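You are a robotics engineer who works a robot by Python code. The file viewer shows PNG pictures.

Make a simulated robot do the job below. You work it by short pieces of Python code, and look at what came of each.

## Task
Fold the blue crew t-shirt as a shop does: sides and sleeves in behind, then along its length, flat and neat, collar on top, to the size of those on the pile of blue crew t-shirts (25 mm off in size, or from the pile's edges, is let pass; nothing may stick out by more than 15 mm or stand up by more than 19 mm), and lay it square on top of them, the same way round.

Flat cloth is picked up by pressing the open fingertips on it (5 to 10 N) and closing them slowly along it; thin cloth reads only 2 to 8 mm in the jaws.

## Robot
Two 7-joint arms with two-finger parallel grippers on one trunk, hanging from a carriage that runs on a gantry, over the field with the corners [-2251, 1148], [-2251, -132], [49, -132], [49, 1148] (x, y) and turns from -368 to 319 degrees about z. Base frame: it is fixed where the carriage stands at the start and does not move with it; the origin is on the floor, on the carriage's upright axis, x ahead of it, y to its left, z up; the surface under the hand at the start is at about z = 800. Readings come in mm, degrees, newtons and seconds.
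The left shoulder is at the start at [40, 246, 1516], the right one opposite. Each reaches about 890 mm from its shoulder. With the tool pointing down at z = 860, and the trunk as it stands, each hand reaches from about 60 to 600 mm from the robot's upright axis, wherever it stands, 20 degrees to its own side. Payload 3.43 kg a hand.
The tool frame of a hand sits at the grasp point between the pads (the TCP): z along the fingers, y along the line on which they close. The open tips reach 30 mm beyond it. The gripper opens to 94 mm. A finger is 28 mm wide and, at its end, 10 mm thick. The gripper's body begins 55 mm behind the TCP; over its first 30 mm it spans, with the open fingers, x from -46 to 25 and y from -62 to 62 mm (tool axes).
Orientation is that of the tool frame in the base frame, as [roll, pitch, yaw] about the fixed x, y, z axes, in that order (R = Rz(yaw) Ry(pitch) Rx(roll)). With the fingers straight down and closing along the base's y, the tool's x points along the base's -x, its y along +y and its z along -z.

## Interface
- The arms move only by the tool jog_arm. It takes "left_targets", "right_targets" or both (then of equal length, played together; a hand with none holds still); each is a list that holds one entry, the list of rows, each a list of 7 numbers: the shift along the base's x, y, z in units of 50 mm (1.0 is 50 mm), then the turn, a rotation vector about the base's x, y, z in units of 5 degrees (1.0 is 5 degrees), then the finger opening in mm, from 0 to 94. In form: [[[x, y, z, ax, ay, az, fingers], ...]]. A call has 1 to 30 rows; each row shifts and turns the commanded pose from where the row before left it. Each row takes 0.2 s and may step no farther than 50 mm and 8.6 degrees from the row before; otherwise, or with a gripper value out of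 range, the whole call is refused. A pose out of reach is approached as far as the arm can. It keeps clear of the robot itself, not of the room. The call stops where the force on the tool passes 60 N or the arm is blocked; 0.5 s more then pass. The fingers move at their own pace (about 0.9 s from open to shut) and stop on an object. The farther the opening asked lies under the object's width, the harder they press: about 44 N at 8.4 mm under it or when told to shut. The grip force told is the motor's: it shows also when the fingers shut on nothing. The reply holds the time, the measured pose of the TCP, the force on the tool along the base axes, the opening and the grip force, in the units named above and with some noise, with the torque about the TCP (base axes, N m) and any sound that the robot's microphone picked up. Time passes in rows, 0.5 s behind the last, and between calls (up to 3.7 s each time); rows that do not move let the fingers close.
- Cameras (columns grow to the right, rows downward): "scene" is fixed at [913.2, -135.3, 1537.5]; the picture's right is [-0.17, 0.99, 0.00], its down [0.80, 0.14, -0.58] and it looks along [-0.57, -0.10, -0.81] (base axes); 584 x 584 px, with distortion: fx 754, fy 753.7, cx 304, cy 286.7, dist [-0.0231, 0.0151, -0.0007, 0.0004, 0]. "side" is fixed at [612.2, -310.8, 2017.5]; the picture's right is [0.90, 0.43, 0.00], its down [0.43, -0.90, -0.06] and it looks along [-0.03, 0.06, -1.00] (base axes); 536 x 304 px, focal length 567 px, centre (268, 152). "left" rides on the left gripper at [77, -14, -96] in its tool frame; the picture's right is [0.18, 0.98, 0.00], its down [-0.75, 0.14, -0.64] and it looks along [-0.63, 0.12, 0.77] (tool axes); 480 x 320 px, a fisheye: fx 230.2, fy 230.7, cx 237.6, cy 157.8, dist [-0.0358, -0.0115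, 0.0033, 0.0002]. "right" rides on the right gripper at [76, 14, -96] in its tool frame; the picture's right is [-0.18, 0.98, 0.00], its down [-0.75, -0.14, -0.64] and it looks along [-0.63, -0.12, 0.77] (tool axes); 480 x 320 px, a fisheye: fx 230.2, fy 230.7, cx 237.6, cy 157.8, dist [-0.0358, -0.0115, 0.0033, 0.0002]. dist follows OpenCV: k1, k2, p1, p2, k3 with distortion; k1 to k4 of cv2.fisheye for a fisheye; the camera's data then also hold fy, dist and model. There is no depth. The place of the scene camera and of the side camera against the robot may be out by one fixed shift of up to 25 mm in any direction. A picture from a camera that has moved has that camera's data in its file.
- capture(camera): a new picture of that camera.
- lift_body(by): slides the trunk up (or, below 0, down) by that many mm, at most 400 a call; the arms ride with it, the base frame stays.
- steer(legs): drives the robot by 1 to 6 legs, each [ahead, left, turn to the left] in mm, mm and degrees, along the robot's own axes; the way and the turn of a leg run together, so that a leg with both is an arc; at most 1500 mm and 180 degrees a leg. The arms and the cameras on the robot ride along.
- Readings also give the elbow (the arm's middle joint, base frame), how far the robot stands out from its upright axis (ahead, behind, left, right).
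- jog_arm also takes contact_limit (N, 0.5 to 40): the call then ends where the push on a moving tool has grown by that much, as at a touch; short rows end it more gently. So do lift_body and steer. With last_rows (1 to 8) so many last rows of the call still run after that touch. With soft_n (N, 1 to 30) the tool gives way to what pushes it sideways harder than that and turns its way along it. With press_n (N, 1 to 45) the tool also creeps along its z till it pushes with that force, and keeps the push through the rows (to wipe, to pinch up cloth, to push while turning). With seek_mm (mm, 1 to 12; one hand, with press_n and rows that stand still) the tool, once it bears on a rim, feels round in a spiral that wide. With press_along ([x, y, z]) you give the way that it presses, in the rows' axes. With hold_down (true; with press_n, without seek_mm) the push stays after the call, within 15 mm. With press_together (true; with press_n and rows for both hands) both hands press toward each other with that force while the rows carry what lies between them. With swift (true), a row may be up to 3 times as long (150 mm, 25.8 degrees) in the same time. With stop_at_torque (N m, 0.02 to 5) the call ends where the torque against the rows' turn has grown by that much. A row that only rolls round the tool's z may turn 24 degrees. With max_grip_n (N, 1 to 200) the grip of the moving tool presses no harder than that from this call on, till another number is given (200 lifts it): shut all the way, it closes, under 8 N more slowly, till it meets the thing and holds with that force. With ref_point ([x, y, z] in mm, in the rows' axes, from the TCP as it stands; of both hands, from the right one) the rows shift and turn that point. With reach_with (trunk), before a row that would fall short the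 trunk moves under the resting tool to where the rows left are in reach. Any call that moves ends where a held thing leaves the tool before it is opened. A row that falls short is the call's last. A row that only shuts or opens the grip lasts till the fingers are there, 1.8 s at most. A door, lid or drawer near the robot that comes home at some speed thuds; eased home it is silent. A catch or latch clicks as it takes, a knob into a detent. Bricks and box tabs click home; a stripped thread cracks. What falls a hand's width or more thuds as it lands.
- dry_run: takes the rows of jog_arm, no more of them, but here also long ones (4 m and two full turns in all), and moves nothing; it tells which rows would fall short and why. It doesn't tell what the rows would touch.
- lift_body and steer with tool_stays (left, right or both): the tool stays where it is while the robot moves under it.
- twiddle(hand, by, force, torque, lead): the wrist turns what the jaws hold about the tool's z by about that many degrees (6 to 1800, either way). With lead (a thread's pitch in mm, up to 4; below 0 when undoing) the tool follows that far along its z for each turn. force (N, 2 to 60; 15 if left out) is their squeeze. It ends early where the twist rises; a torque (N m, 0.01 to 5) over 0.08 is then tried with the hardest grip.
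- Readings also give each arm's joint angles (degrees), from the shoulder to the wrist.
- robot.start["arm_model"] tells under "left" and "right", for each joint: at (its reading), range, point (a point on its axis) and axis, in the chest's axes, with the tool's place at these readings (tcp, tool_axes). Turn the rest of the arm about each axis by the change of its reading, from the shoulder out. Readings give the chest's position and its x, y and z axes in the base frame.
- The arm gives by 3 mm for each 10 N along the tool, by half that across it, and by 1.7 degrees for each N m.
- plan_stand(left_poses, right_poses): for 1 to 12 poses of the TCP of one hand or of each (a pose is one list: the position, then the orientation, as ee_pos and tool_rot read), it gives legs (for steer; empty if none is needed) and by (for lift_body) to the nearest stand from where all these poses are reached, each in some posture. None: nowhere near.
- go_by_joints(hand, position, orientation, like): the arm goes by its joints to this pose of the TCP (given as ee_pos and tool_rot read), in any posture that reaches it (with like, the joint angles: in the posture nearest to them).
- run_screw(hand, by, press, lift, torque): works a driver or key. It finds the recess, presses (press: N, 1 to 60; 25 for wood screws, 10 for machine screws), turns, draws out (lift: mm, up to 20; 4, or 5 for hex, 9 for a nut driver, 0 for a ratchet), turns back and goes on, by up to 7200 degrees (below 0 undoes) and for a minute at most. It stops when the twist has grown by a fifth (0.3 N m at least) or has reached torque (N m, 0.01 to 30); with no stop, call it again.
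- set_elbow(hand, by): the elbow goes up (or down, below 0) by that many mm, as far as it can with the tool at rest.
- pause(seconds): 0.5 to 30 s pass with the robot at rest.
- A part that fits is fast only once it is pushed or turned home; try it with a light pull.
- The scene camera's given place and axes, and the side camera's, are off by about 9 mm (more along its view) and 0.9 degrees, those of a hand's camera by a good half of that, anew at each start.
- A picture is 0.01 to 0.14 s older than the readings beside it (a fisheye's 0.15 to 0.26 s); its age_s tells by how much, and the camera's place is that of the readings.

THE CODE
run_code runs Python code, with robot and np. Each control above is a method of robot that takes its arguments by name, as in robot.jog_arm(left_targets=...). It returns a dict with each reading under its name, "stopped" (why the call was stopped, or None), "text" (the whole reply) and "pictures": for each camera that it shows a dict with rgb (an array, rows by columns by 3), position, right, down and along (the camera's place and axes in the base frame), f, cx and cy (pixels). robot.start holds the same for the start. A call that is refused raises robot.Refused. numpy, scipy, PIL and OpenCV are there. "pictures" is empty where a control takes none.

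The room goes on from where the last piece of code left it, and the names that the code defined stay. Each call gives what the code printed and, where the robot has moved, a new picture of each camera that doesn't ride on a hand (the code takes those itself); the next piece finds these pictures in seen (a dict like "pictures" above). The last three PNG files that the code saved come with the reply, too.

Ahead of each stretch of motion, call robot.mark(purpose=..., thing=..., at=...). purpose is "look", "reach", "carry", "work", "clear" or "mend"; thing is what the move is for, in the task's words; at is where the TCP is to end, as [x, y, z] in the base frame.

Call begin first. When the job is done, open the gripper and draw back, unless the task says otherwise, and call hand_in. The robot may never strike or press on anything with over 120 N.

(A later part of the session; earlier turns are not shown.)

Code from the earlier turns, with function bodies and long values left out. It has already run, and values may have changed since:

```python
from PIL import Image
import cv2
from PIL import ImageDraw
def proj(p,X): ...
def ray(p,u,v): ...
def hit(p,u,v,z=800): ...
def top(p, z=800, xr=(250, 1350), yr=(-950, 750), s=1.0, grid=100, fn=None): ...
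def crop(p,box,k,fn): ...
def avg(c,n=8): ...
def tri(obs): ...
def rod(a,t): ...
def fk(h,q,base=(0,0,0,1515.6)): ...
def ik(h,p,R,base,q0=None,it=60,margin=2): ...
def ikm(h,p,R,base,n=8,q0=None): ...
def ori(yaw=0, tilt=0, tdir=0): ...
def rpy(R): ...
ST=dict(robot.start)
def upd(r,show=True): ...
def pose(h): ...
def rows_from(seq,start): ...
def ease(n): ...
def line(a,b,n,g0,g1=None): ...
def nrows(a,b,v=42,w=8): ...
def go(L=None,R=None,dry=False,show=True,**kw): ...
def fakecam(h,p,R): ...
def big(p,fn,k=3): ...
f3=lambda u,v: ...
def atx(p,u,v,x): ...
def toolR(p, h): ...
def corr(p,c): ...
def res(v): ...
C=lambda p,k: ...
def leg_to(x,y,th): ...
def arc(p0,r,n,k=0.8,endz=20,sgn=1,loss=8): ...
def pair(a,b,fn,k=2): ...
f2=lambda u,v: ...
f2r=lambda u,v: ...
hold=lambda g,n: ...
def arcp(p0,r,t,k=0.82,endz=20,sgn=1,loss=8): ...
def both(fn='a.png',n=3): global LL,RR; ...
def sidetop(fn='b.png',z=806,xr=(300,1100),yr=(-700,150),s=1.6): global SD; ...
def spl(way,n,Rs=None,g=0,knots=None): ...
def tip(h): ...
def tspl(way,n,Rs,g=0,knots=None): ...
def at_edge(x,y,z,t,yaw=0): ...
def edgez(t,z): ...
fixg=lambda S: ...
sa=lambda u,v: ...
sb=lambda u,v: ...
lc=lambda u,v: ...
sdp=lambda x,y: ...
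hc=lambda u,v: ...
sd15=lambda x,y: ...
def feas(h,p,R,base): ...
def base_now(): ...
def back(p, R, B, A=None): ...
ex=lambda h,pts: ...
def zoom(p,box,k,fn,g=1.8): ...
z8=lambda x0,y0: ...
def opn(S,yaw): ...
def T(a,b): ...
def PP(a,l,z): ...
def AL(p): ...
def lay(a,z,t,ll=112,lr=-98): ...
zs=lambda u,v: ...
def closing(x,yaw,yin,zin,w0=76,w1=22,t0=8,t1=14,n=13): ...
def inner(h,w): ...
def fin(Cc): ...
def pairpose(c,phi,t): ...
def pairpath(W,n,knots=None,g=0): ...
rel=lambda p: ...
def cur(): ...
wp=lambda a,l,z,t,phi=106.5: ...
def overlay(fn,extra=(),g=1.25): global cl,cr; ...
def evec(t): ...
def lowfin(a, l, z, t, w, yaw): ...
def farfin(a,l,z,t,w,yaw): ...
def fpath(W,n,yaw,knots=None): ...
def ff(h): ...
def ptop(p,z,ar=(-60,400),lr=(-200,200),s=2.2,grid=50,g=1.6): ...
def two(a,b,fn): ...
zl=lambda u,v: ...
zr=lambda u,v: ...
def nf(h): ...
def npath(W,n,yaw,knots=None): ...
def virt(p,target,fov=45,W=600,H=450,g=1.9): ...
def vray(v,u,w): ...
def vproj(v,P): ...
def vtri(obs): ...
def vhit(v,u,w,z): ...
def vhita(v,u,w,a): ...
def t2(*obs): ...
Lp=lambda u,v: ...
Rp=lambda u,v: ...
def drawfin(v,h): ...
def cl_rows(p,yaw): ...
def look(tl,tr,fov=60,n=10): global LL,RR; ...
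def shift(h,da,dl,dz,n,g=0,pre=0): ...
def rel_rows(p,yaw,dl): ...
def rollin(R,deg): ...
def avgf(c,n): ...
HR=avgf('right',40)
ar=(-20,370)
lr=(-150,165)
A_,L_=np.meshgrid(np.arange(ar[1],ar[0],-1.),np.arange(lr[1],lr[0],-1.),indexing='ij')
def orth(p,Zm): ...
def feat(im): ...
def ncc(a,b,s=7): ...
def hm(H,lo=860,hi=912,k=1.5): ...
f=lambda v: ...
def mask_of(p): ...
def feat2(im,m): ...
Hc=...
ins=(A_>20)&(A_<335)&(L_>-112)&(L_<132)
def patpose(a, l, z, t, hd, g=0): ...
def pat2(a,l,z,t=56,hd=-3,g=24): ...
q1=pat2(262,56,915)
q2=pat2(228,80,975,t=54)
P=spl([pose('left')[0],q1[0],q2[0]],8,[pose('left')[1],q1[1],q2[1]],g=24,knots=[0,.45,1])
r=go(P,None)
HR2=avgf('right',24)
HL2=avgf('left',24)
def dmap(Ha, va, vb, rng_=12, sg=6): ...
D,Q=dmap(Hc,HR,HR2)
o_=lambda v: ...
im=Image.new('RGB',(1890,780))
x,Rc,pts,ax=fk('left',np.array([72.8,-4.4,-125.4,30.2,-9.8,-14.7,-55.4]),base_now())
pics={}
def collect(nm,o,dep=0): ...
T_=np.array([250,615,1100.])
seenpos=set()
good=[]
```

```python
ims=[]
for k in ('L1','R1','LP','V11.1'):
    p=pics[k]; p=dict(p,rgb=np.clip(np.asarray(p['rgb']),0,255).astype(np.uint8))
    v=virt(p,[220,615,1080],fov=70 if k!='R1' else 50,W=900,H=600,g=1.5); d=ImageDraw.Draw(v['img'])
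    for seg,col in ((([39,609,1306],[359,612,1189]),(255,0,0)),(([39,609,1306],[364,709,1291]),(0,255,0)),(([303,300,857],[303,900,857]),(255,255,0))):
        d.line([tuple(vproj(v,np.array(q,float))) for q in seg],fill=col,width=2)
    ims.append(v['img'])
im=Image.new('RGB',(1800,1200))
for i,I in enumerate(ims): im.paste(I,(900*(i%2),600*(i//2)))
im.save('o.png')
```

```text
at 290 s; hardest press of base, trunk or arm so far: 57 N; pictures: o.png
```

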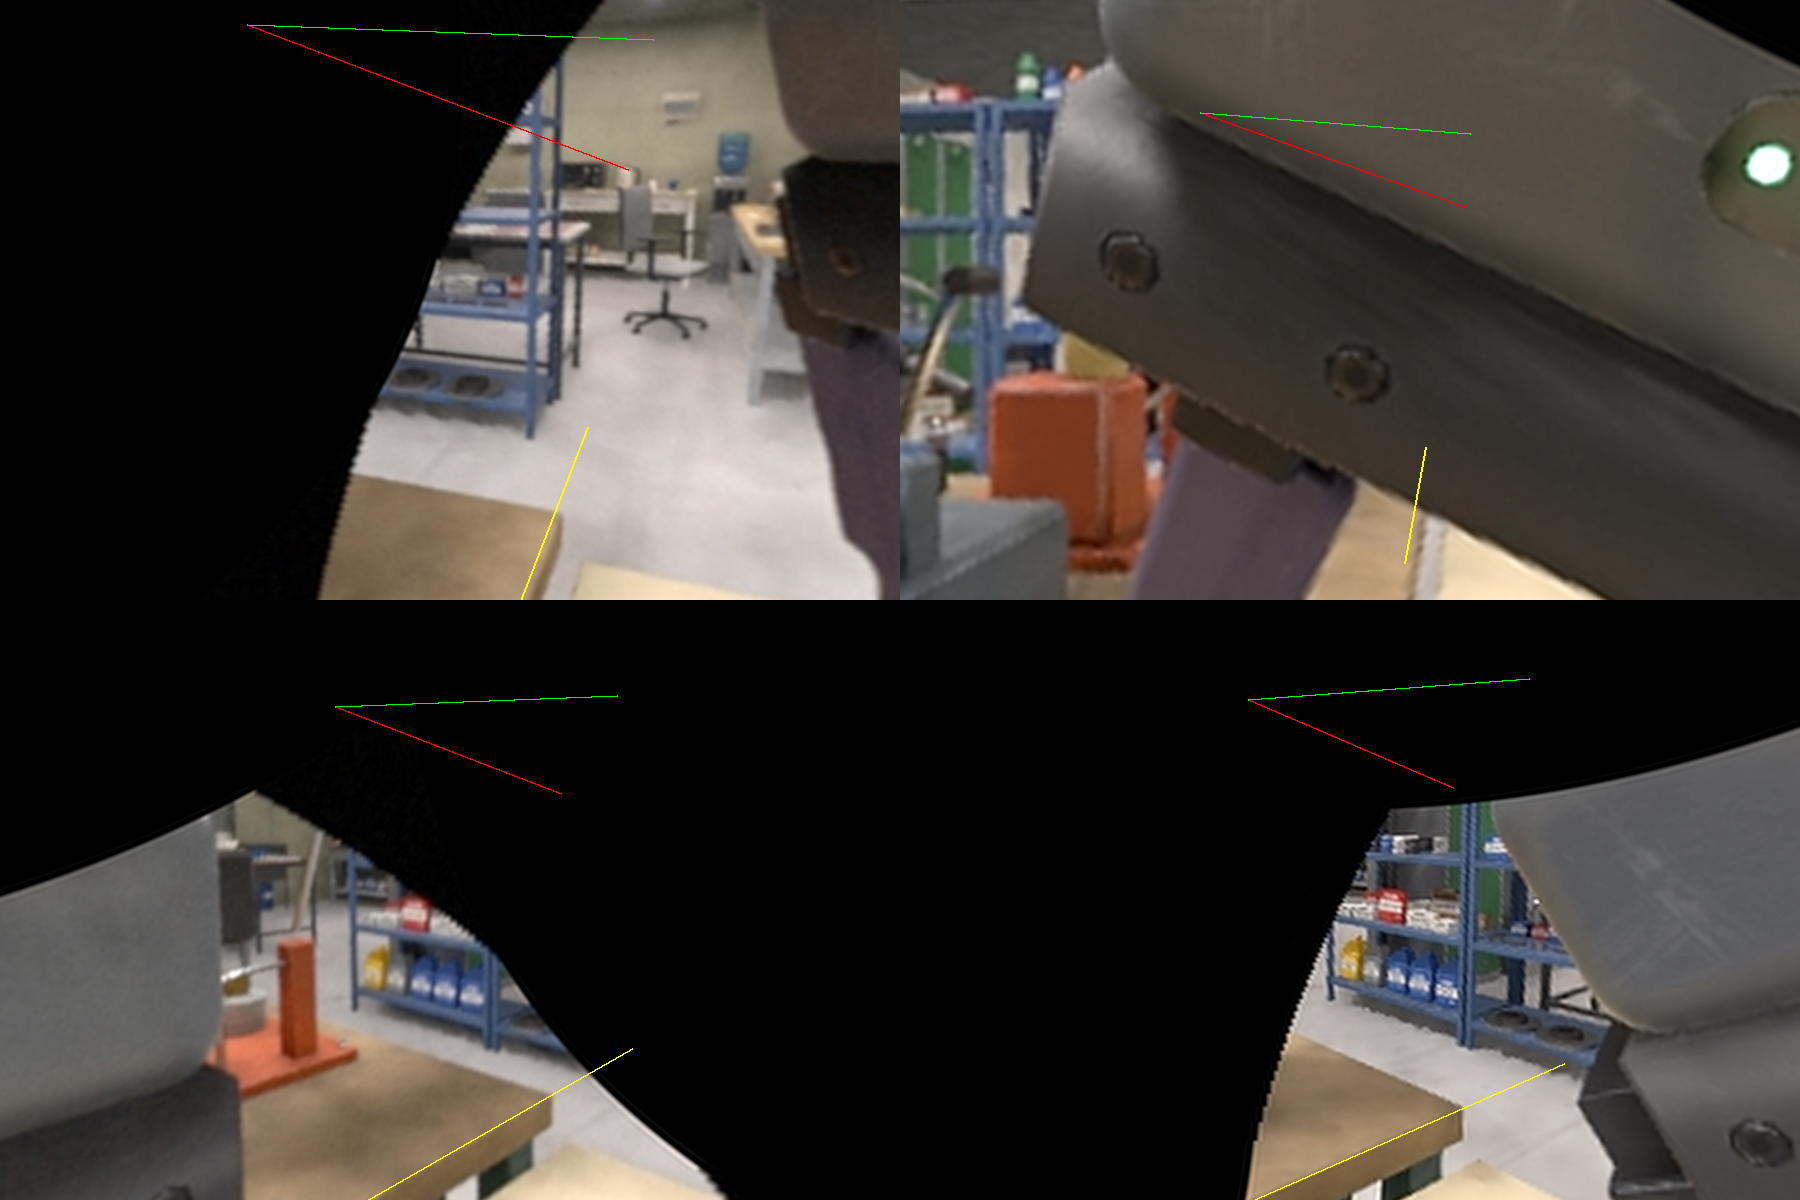

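```python
T_=np.array([-20,560,1020.]); seenpos=set(); good=[]
for k,p in pics.items():
    key=tuple(np.round(np.array(p['position'])/8).astype(int))
    if key in seenpos: continue
    d=T_-p['position']; c_=d@np.array(p['along'])/np.linalg.norm(d)
    if c_<0.35: continue
    u,v=proj(p,T_); Hh,Ww=p['rgb'].shape[:2]
    if 0<u<Ww and 0<v<Hh: seenpos.add(key); good.append(k); print(k,np.round(p['position']),round(u),round(v))
im=Image.new('RGB',(1800,1200))
for i,k in enumerate(good[:6]):
    p=pics[k]; p=dict(p,rgb=np.clip(np.asarray(p['rgb']),0,255).astype(np.uint8))
    v=virt(p,T_+[0,0,30],fov=36,W=600,H=600,g=1.5); d=ImageDraw.Draw(v['img']); d.text((5,5),k,fill=(255,255,0))
    for seg,col in ((([39,609,1306],[359,612,1189]),(255,0,0)),):
        d.line([tuple(vproj(v,np.array(q,float))) for q in seg],fill=col,width=2)
    im.paste(v['img'],(600*(i%3),600*(i//3)))
im.save('o.png')
```

```text
R1 [ 346. -533. 1099.] 322 188
LP [ 677.   92. 1156.] 59 270
at 290 s; hardest press of base, trunk or arm so far: 57 N; pictures: o.png
```

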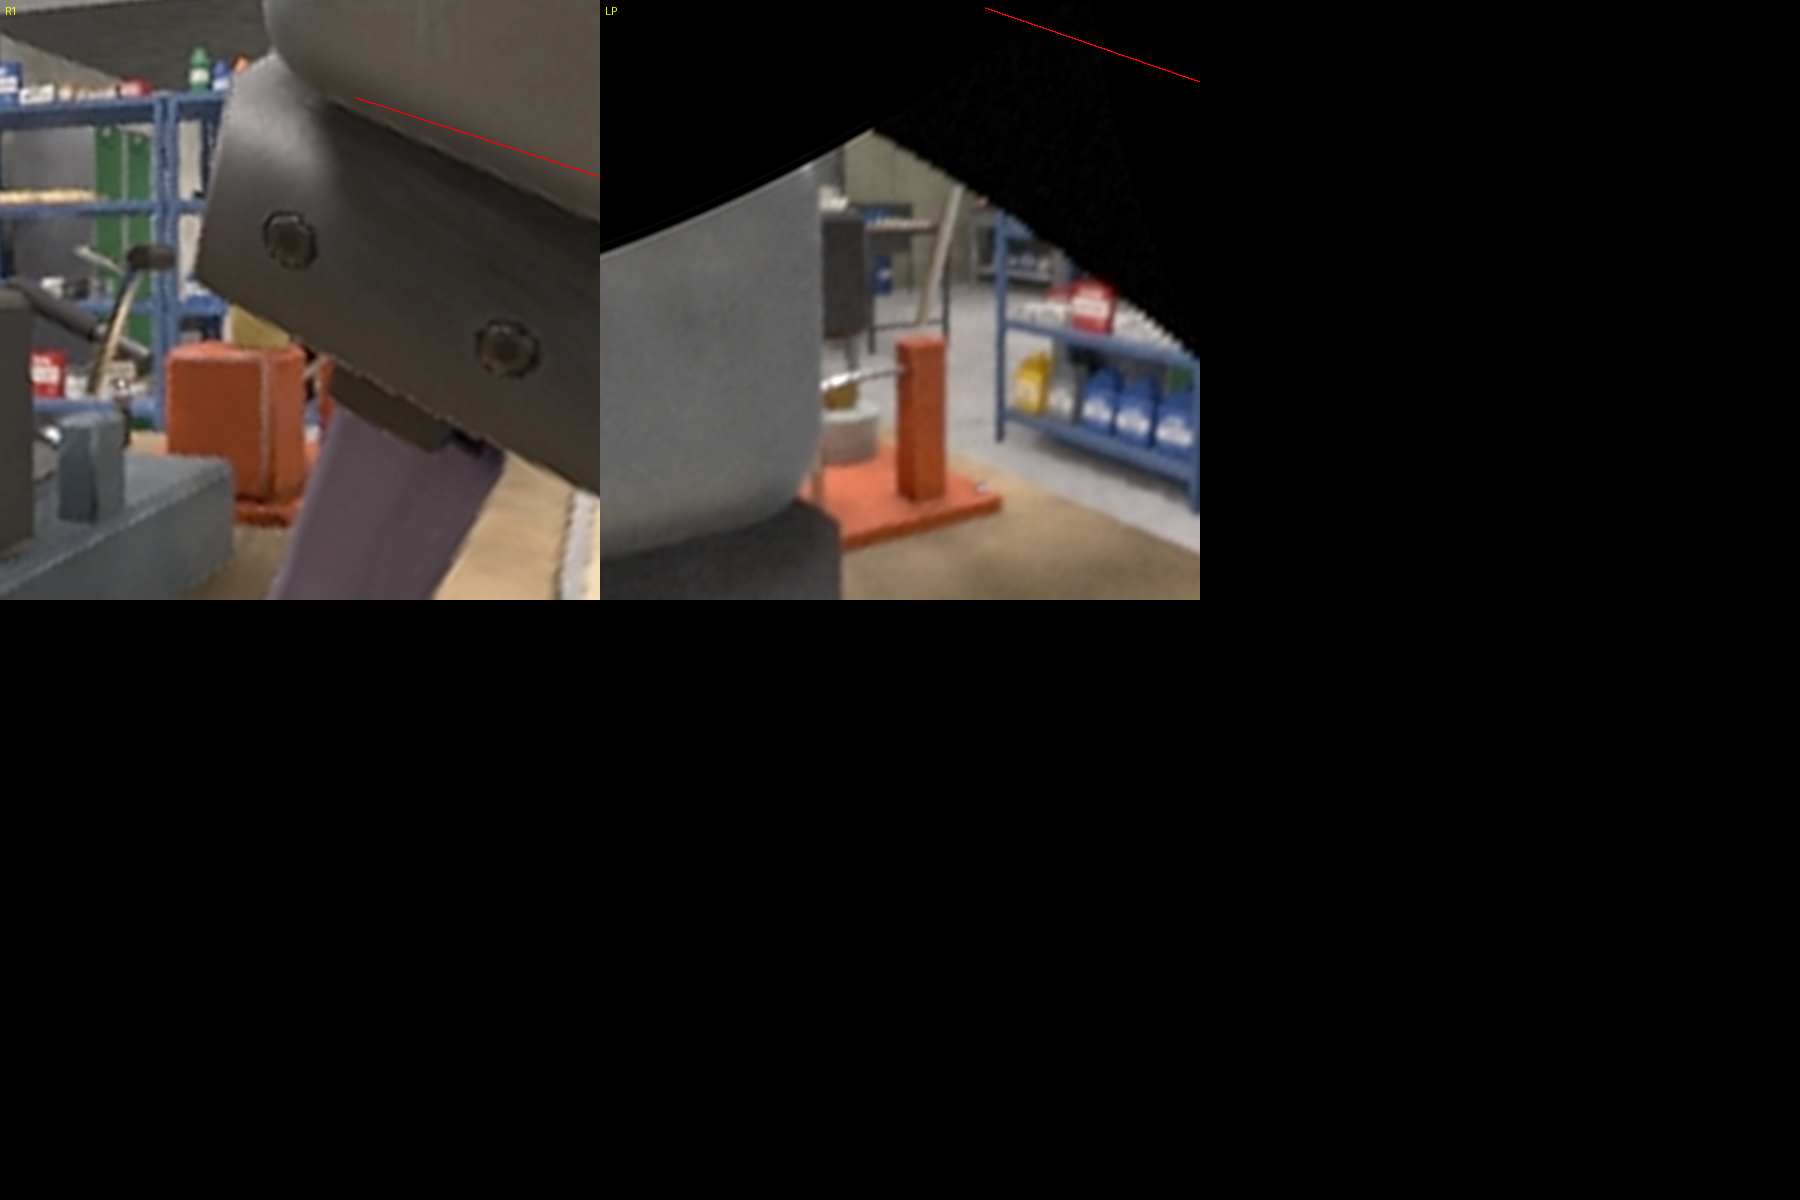

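```python
Rq=ori(180+8,50,8); P=tspl([tip('left'),PP(165,35,1045)],7,[pose('left')[1],Rq],g=[24,94])
q=np.array(ST['left_joint angles'],float)
for p,R,g in P: q,e,el=ik('left',p,R,base_now(),q)
print(q.round(),el.round(),np.linalg.norm(P[-1][0]-pose('right')[0]))
r=go(P,None,dry=True)
```

```text
[  94.    6. -106.   74.  -54.  -37.  -29.] [ 373.  674. 1322.] 169.50475895728465
every row is in reach
at 290 s; hardest press of base, trunk or arm so far: 57 N; pictures: scene, side
```

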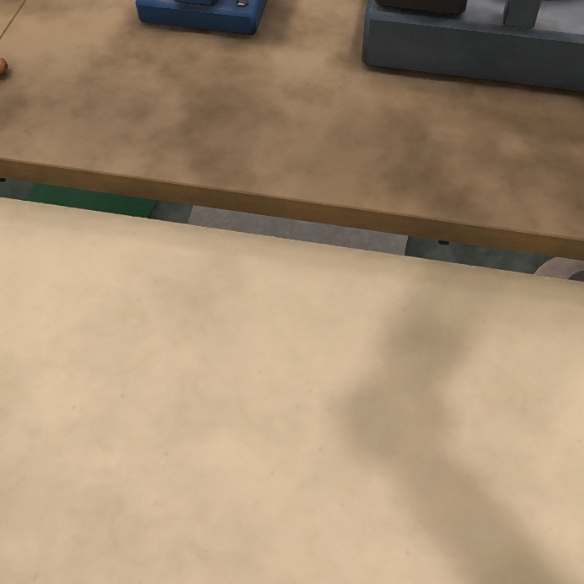

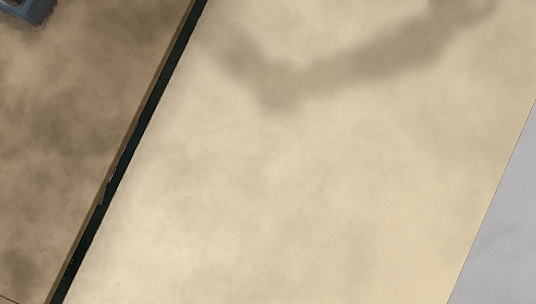

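```python
Rq=ori(180-6,52,-6); P=tspl([tip('left'),PP(135,105,1035)],7,[pose('left')[1],Rq],g=[40,94])
q=np.array(ST['left_joint angles'],float)
for p,R,g in P: q,e,el=ik('left',p,R,base_now(),q)
print(q.round(),el.round(),np.linalg.norm(P[-1][0]-pose('right')[0]))
r=go(P,None,dry=True)
if 'every row' in r['text']:
    robot.mark(purpose='clear',thing='folded t-shirt on the pile',at=[float(v) for v in P[-1][0].round()])
    r=go(P,None); print([l for l in r['text'].split('\n') if 'leant' in l or 'press' in l or 'sound' in l])
    HL3=avgf('left',24); HR3=avgf('right',24)
    u8=lambda p:dict(p,rgb=np.clip(p['rgb'],0,255).astype(np.uint8))
    pair(u8(HL3),u8(HR3),'b2.png'); two(ptop(HL3,885),ptop(HR3,885),'t.png'); print(AL(HL3['position']),AL(HR3['position']))
```

```text
[ 100.   25. -117.   97.  -32.  -35.  -44.] [ 331.  780. 1347.] 246.62609455289632
every row is in reach
t 291.8 stopped None base [37.9, 360.4, 9.9] chest [42.3, 359.4, 1307.1]
  left [669.7, 524.6, 1053.4] [-179.8, -52.1, -6.1] F [-0.4, -1.8, -0.3] w 94.0 0.0 elb [331.0, 779.0, 1348.0] q [100.0, 24.8, -117.9, 96.9, -32.2, -35.3, -43.9]
  right [758.9, 299.6, 1100.8] [-152.0, 15.1, -73.3] F [-2.2, 0.9, -0.5] w 91.4 0.1 elb [445.0, 13.0, 1328.0] q [94.3, 34.2, -93.6, 73.0, -58.6, 0.1, 36.8]
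['hardest press of base, trunk or arm so far: 57 N']
[  91.41  140.7  1177.06] [  69.79 -223.7  1159.39]
at 292 s; hardest press of base, trunk or arm so far: 57 N; pictures: scene, side, b2.png, t.png
```

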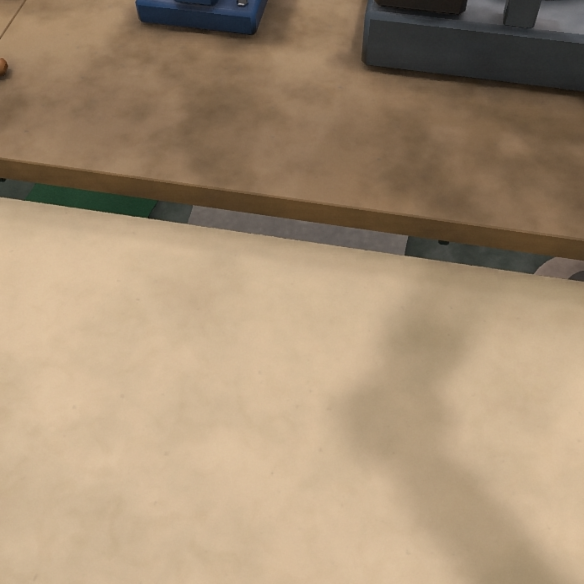

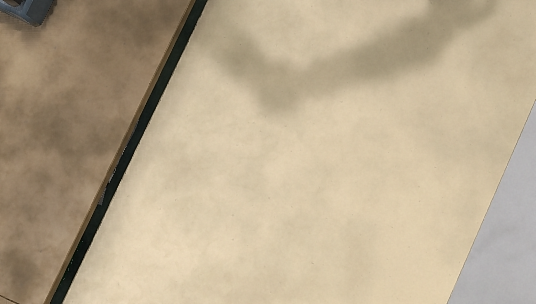

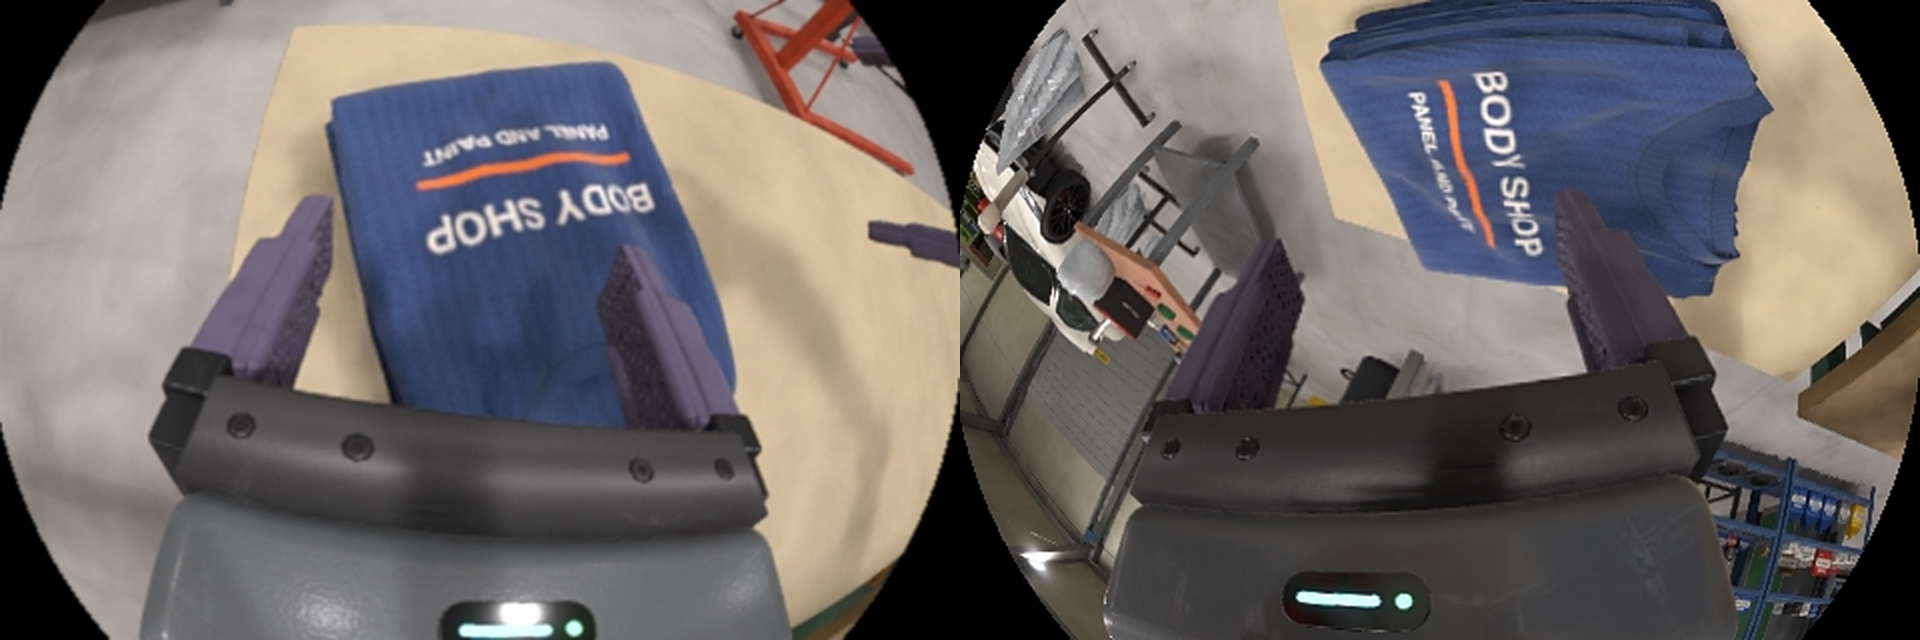

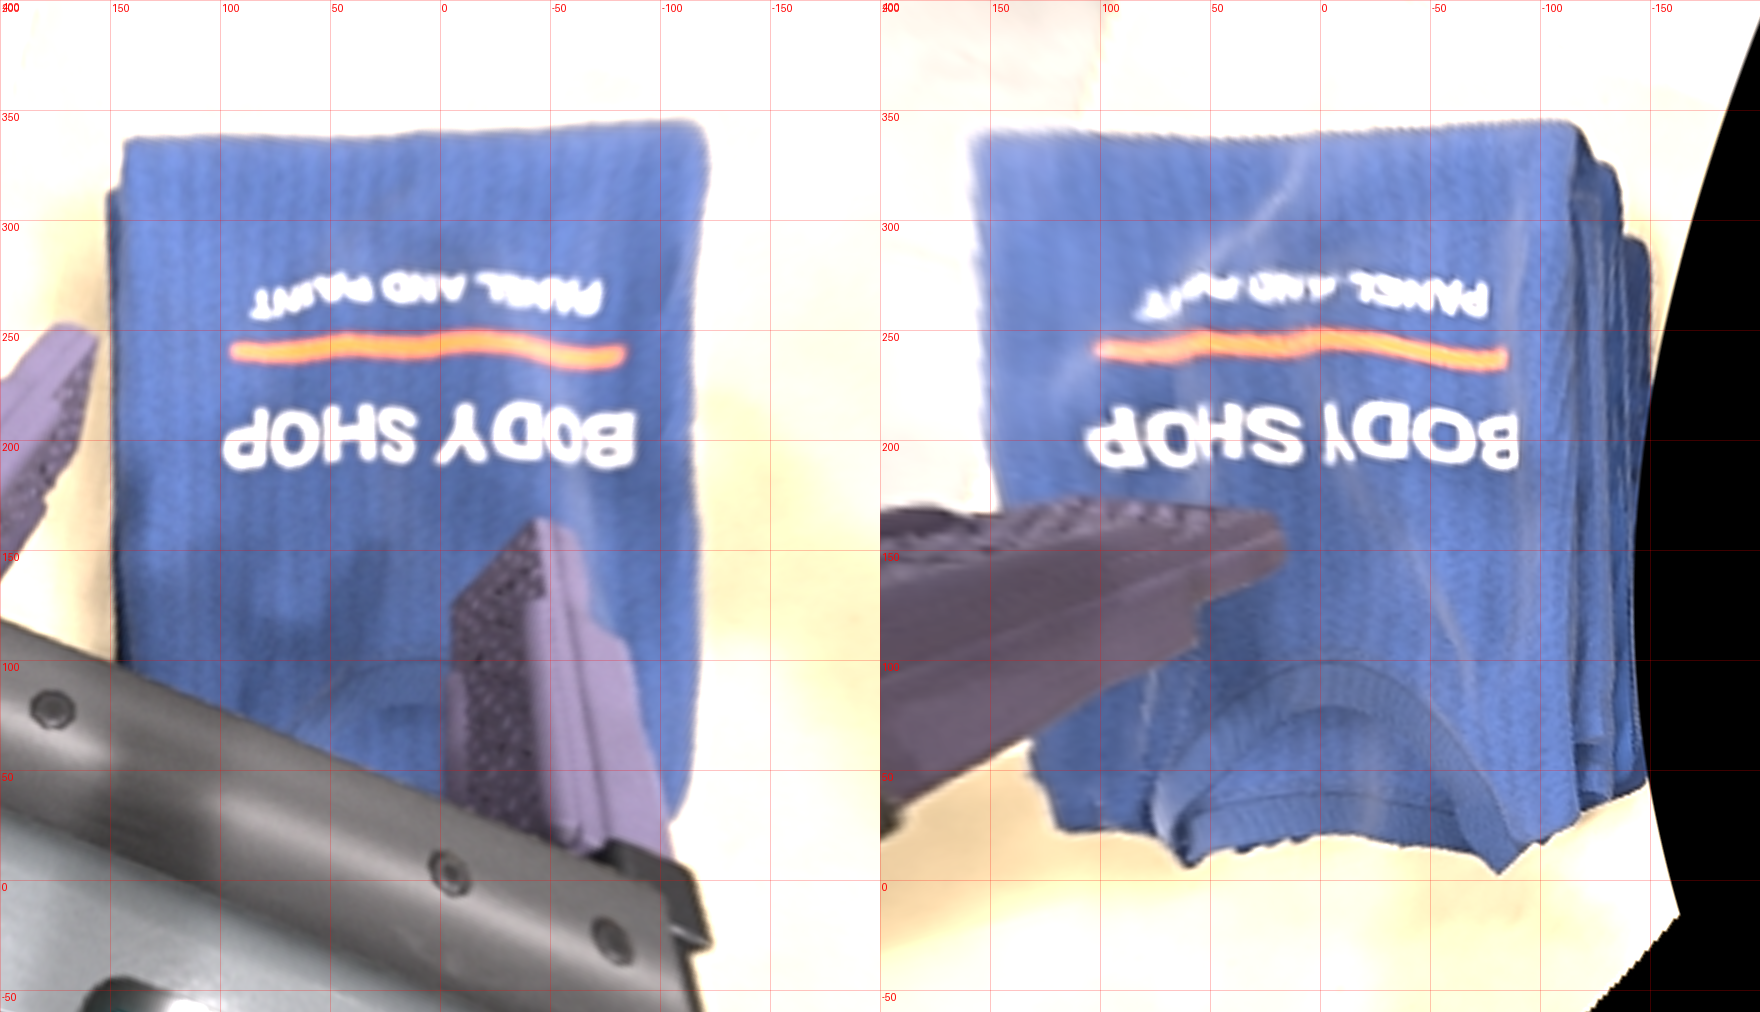

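```python
views=[HL3,HR3,HL2]; masks=[mask_of(v) for v in views]
def feat3(im,m):
    g=np.log(im.mean(2).clip(1)+5); G=lambda x,s:cv2.GaussianBlur(x,(0,0),s)
    f=(G(g*m,1.0)/(G(m,1.0)+1e-3)-G(g*m,4)/(G(m,4)+1e-3))*m
    return f/np.sqrt(G(f*f,4)+0.008**2)
def mask2(p):
    im=np.asarray(p['rgb']).astype(np.float32); r_,g_,b_=im[...,0],im[...,1],im[...,2]
    m=((b_>1.35*r_)&(b_>g_*1.15)&(g_>r_*1.08)).astype(np.uint8); pr=((im.min(2)>110)|((r_>1.5*b_)&(r_>170))).astype(np.uint8)
    hull=cv2.morphologyEx(m,cv2.MORPH_CLOSE,np.ones((19,19),np.uint8)); m=cv2.morphologyEx(hull,cv2.MORPH_OPEN,np.ones((5,5),np.uint8))
    return dict(p,rgb=np.repeat(cv2.erode(m,np.ones((3,3),np.uint8))[...,None],3,2).astype(np.float32))
masks=[mask2(v) for v in views]
H2=np.interp(A_,[0,40,100,150,190,230,270,300,340],[868,875,879,883,888,890,889,886,886]).astype(np.float32)
for rng_,sg in ((8,13),(5,9),(3,7),(2,6)):
    ds=np.linspace(-rng_,rng_,17); Cs=[]
    for d_ in ds:
        M=[(orth(m,H2+d_)[...,0]>0.9).astype(np.float32) for m in masks]; F=[feat3(orth(v,H2+d_),m) for v,m in zip(views,M)]
        Cs.append(sum(cv2.GaussianBlur(F[i]*F[j],(0,0),sg) for i,j in ((0,1),(0,2),(1,2))))
    Cs=np.array(Cs); dd=ds[Cs.argmax(0)].astype(np.float32); w=(Cs.max(0)-Cs.mean(0)).clip(0.01).astype(np.float32)**2
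    H2=H2+cv2.GaussianBlur(dd*w,(0,0),sg*0.7)/cv2.GaussianBlur(w,(0,0),sg*0.7)
print('median',np.median(H2[ins]).round(1),'pcts',np.percentile(H2[ins],[5,25,75,95,99,100]).round(1)); k=np.argmax(np.where(ins,H2,0)); print(A_.flat[k],L_.flat[k])
for a in range(330,20,-15): print('%3d'%a,' '.join('%3d'%(H2[ar[1]-a,lr[1]-l]-800) for l in range(130,-111,-12)))
I=hm(np.where(ins,H2,np.nan),k=2); o_=lambda v:Image.fromarray(np.clip(orth(v,H2)*1.4,0,255).astype(np.uint8)).resize(I.size)
im=Image.new('RGB',(I.width*3,I.height)); im.paste(I,(0,0)); im.paste(o_(HL3),(I.width,0)); im.paste(o_(HR3),(2*I.width,0)); im.save('h3.png')
print('far L',t2((HL3,Lp(332,100)),(HR3,Rp(1421,268))),'far R',t2((HL3,Lp(618,66)),(HR3,Rp(1322,63))))
```

```text
median 883.3 pcts [869.4 875.  889.1 893.7 895.9 899.2]
233.0 -21.0
330  88  89  91  90  87  87  86  84  83  77  74  78  78  79  81  82  84  84  87  89  85
315  94  95  94  92  88  87  84  85  90  91  88  86  86  85  88  91  91  90  91  95  90
300  94  94  91  87  84  80  86  90  89  89  87  85  85  84  84  86  86  87  88  90  87
285  94  92  88  85  80  81  90  90  91  90  85  84  84  83  83  84  84  83  87  90  85
270  94  91  87  83  80  81  88  90  89  89  89  88  87  87  85  83  82  82  86  91  86
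255  93  91  87  84  82  83  89  92  91  90  91  91  91  90  88  84  82  81  79  85  85
240  93  93  89  88  90  89  91  93  91  90  95  96  97  95  92  87  83  82  82  85  85
225  93  94  92  92  93  91  89  90  90  91  92  92  93  95  91  88  83  81  86  91  88
210  94  96  95  93  89  86  85  88  89  87  84  87  90  91  89  87  81  78  82  87  82
195  93  93  91  90  86  83  84  88  89  86  80  83  88  90  89  87  81  78  81  83  81
180  93  91  87  86  84  82  82  87  90  84  80  86  85  88  89  88  83  78  82  84  80
165  92  91  86  83  84  82  79  86  85  81  79  76  78  82  87  87  84  79  79  81  82
150  90  90  87  82  80  72  70  78  81  80  78  75  74  76  81  85  84  84  83  76  73
135  80  78  75  72  71  69  72  81  82  80  78  75  73  73  75  81  90  91  87  75  70
120  75  71  71  72  70  70  73  81  81  80  77  76  74  72  70  83  90  91  90  76  70
105  73  70  70  72  72  71  73  79  78  76  76  75  74  72  73  88  92  92  90  78  71
 90  71  69  70  70  71  74  79  77  72  72  73  73  73  72  71  85  93  92  88  81  75
 75  73  71  70  70  70  77  80  77  73  73  74  75  74  71  69  74  83  87  83  79  76
 60  76  74  72  70  68  72  74  77  76  74  74  74  74  72  68  67  74  79  75  72  71
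 45  69  65  65  67  70  72  76  75  75  75  75  75  73  71  67  66  72  75  73  70  70
 30  60  60  61  63  67  70  72  72  72  73  76  72  68  66  64  64  70  76  75  71  69
far L (array([331., 143., 894.]), np.float64(1.4)) far R (array([ 335., -117.,  890.]), np.float64(0.0))
at 292 s; hardest press of base, trunk or arm so far: 57 N; pictures: h3.png
```

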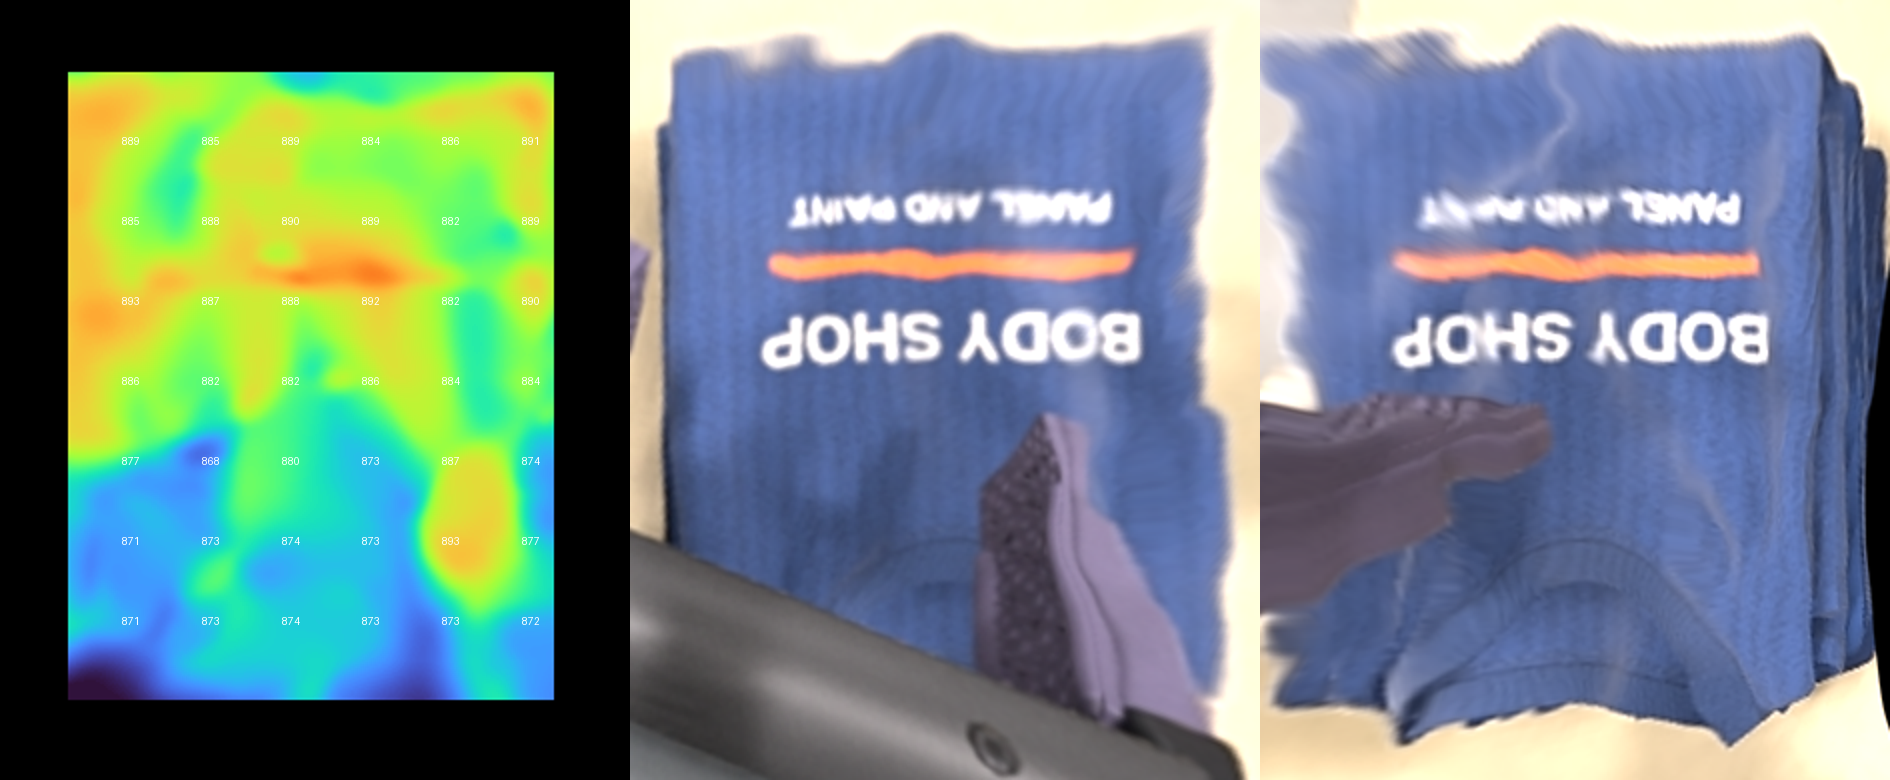

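Request:
hand_in()

```text
Handed in.
```

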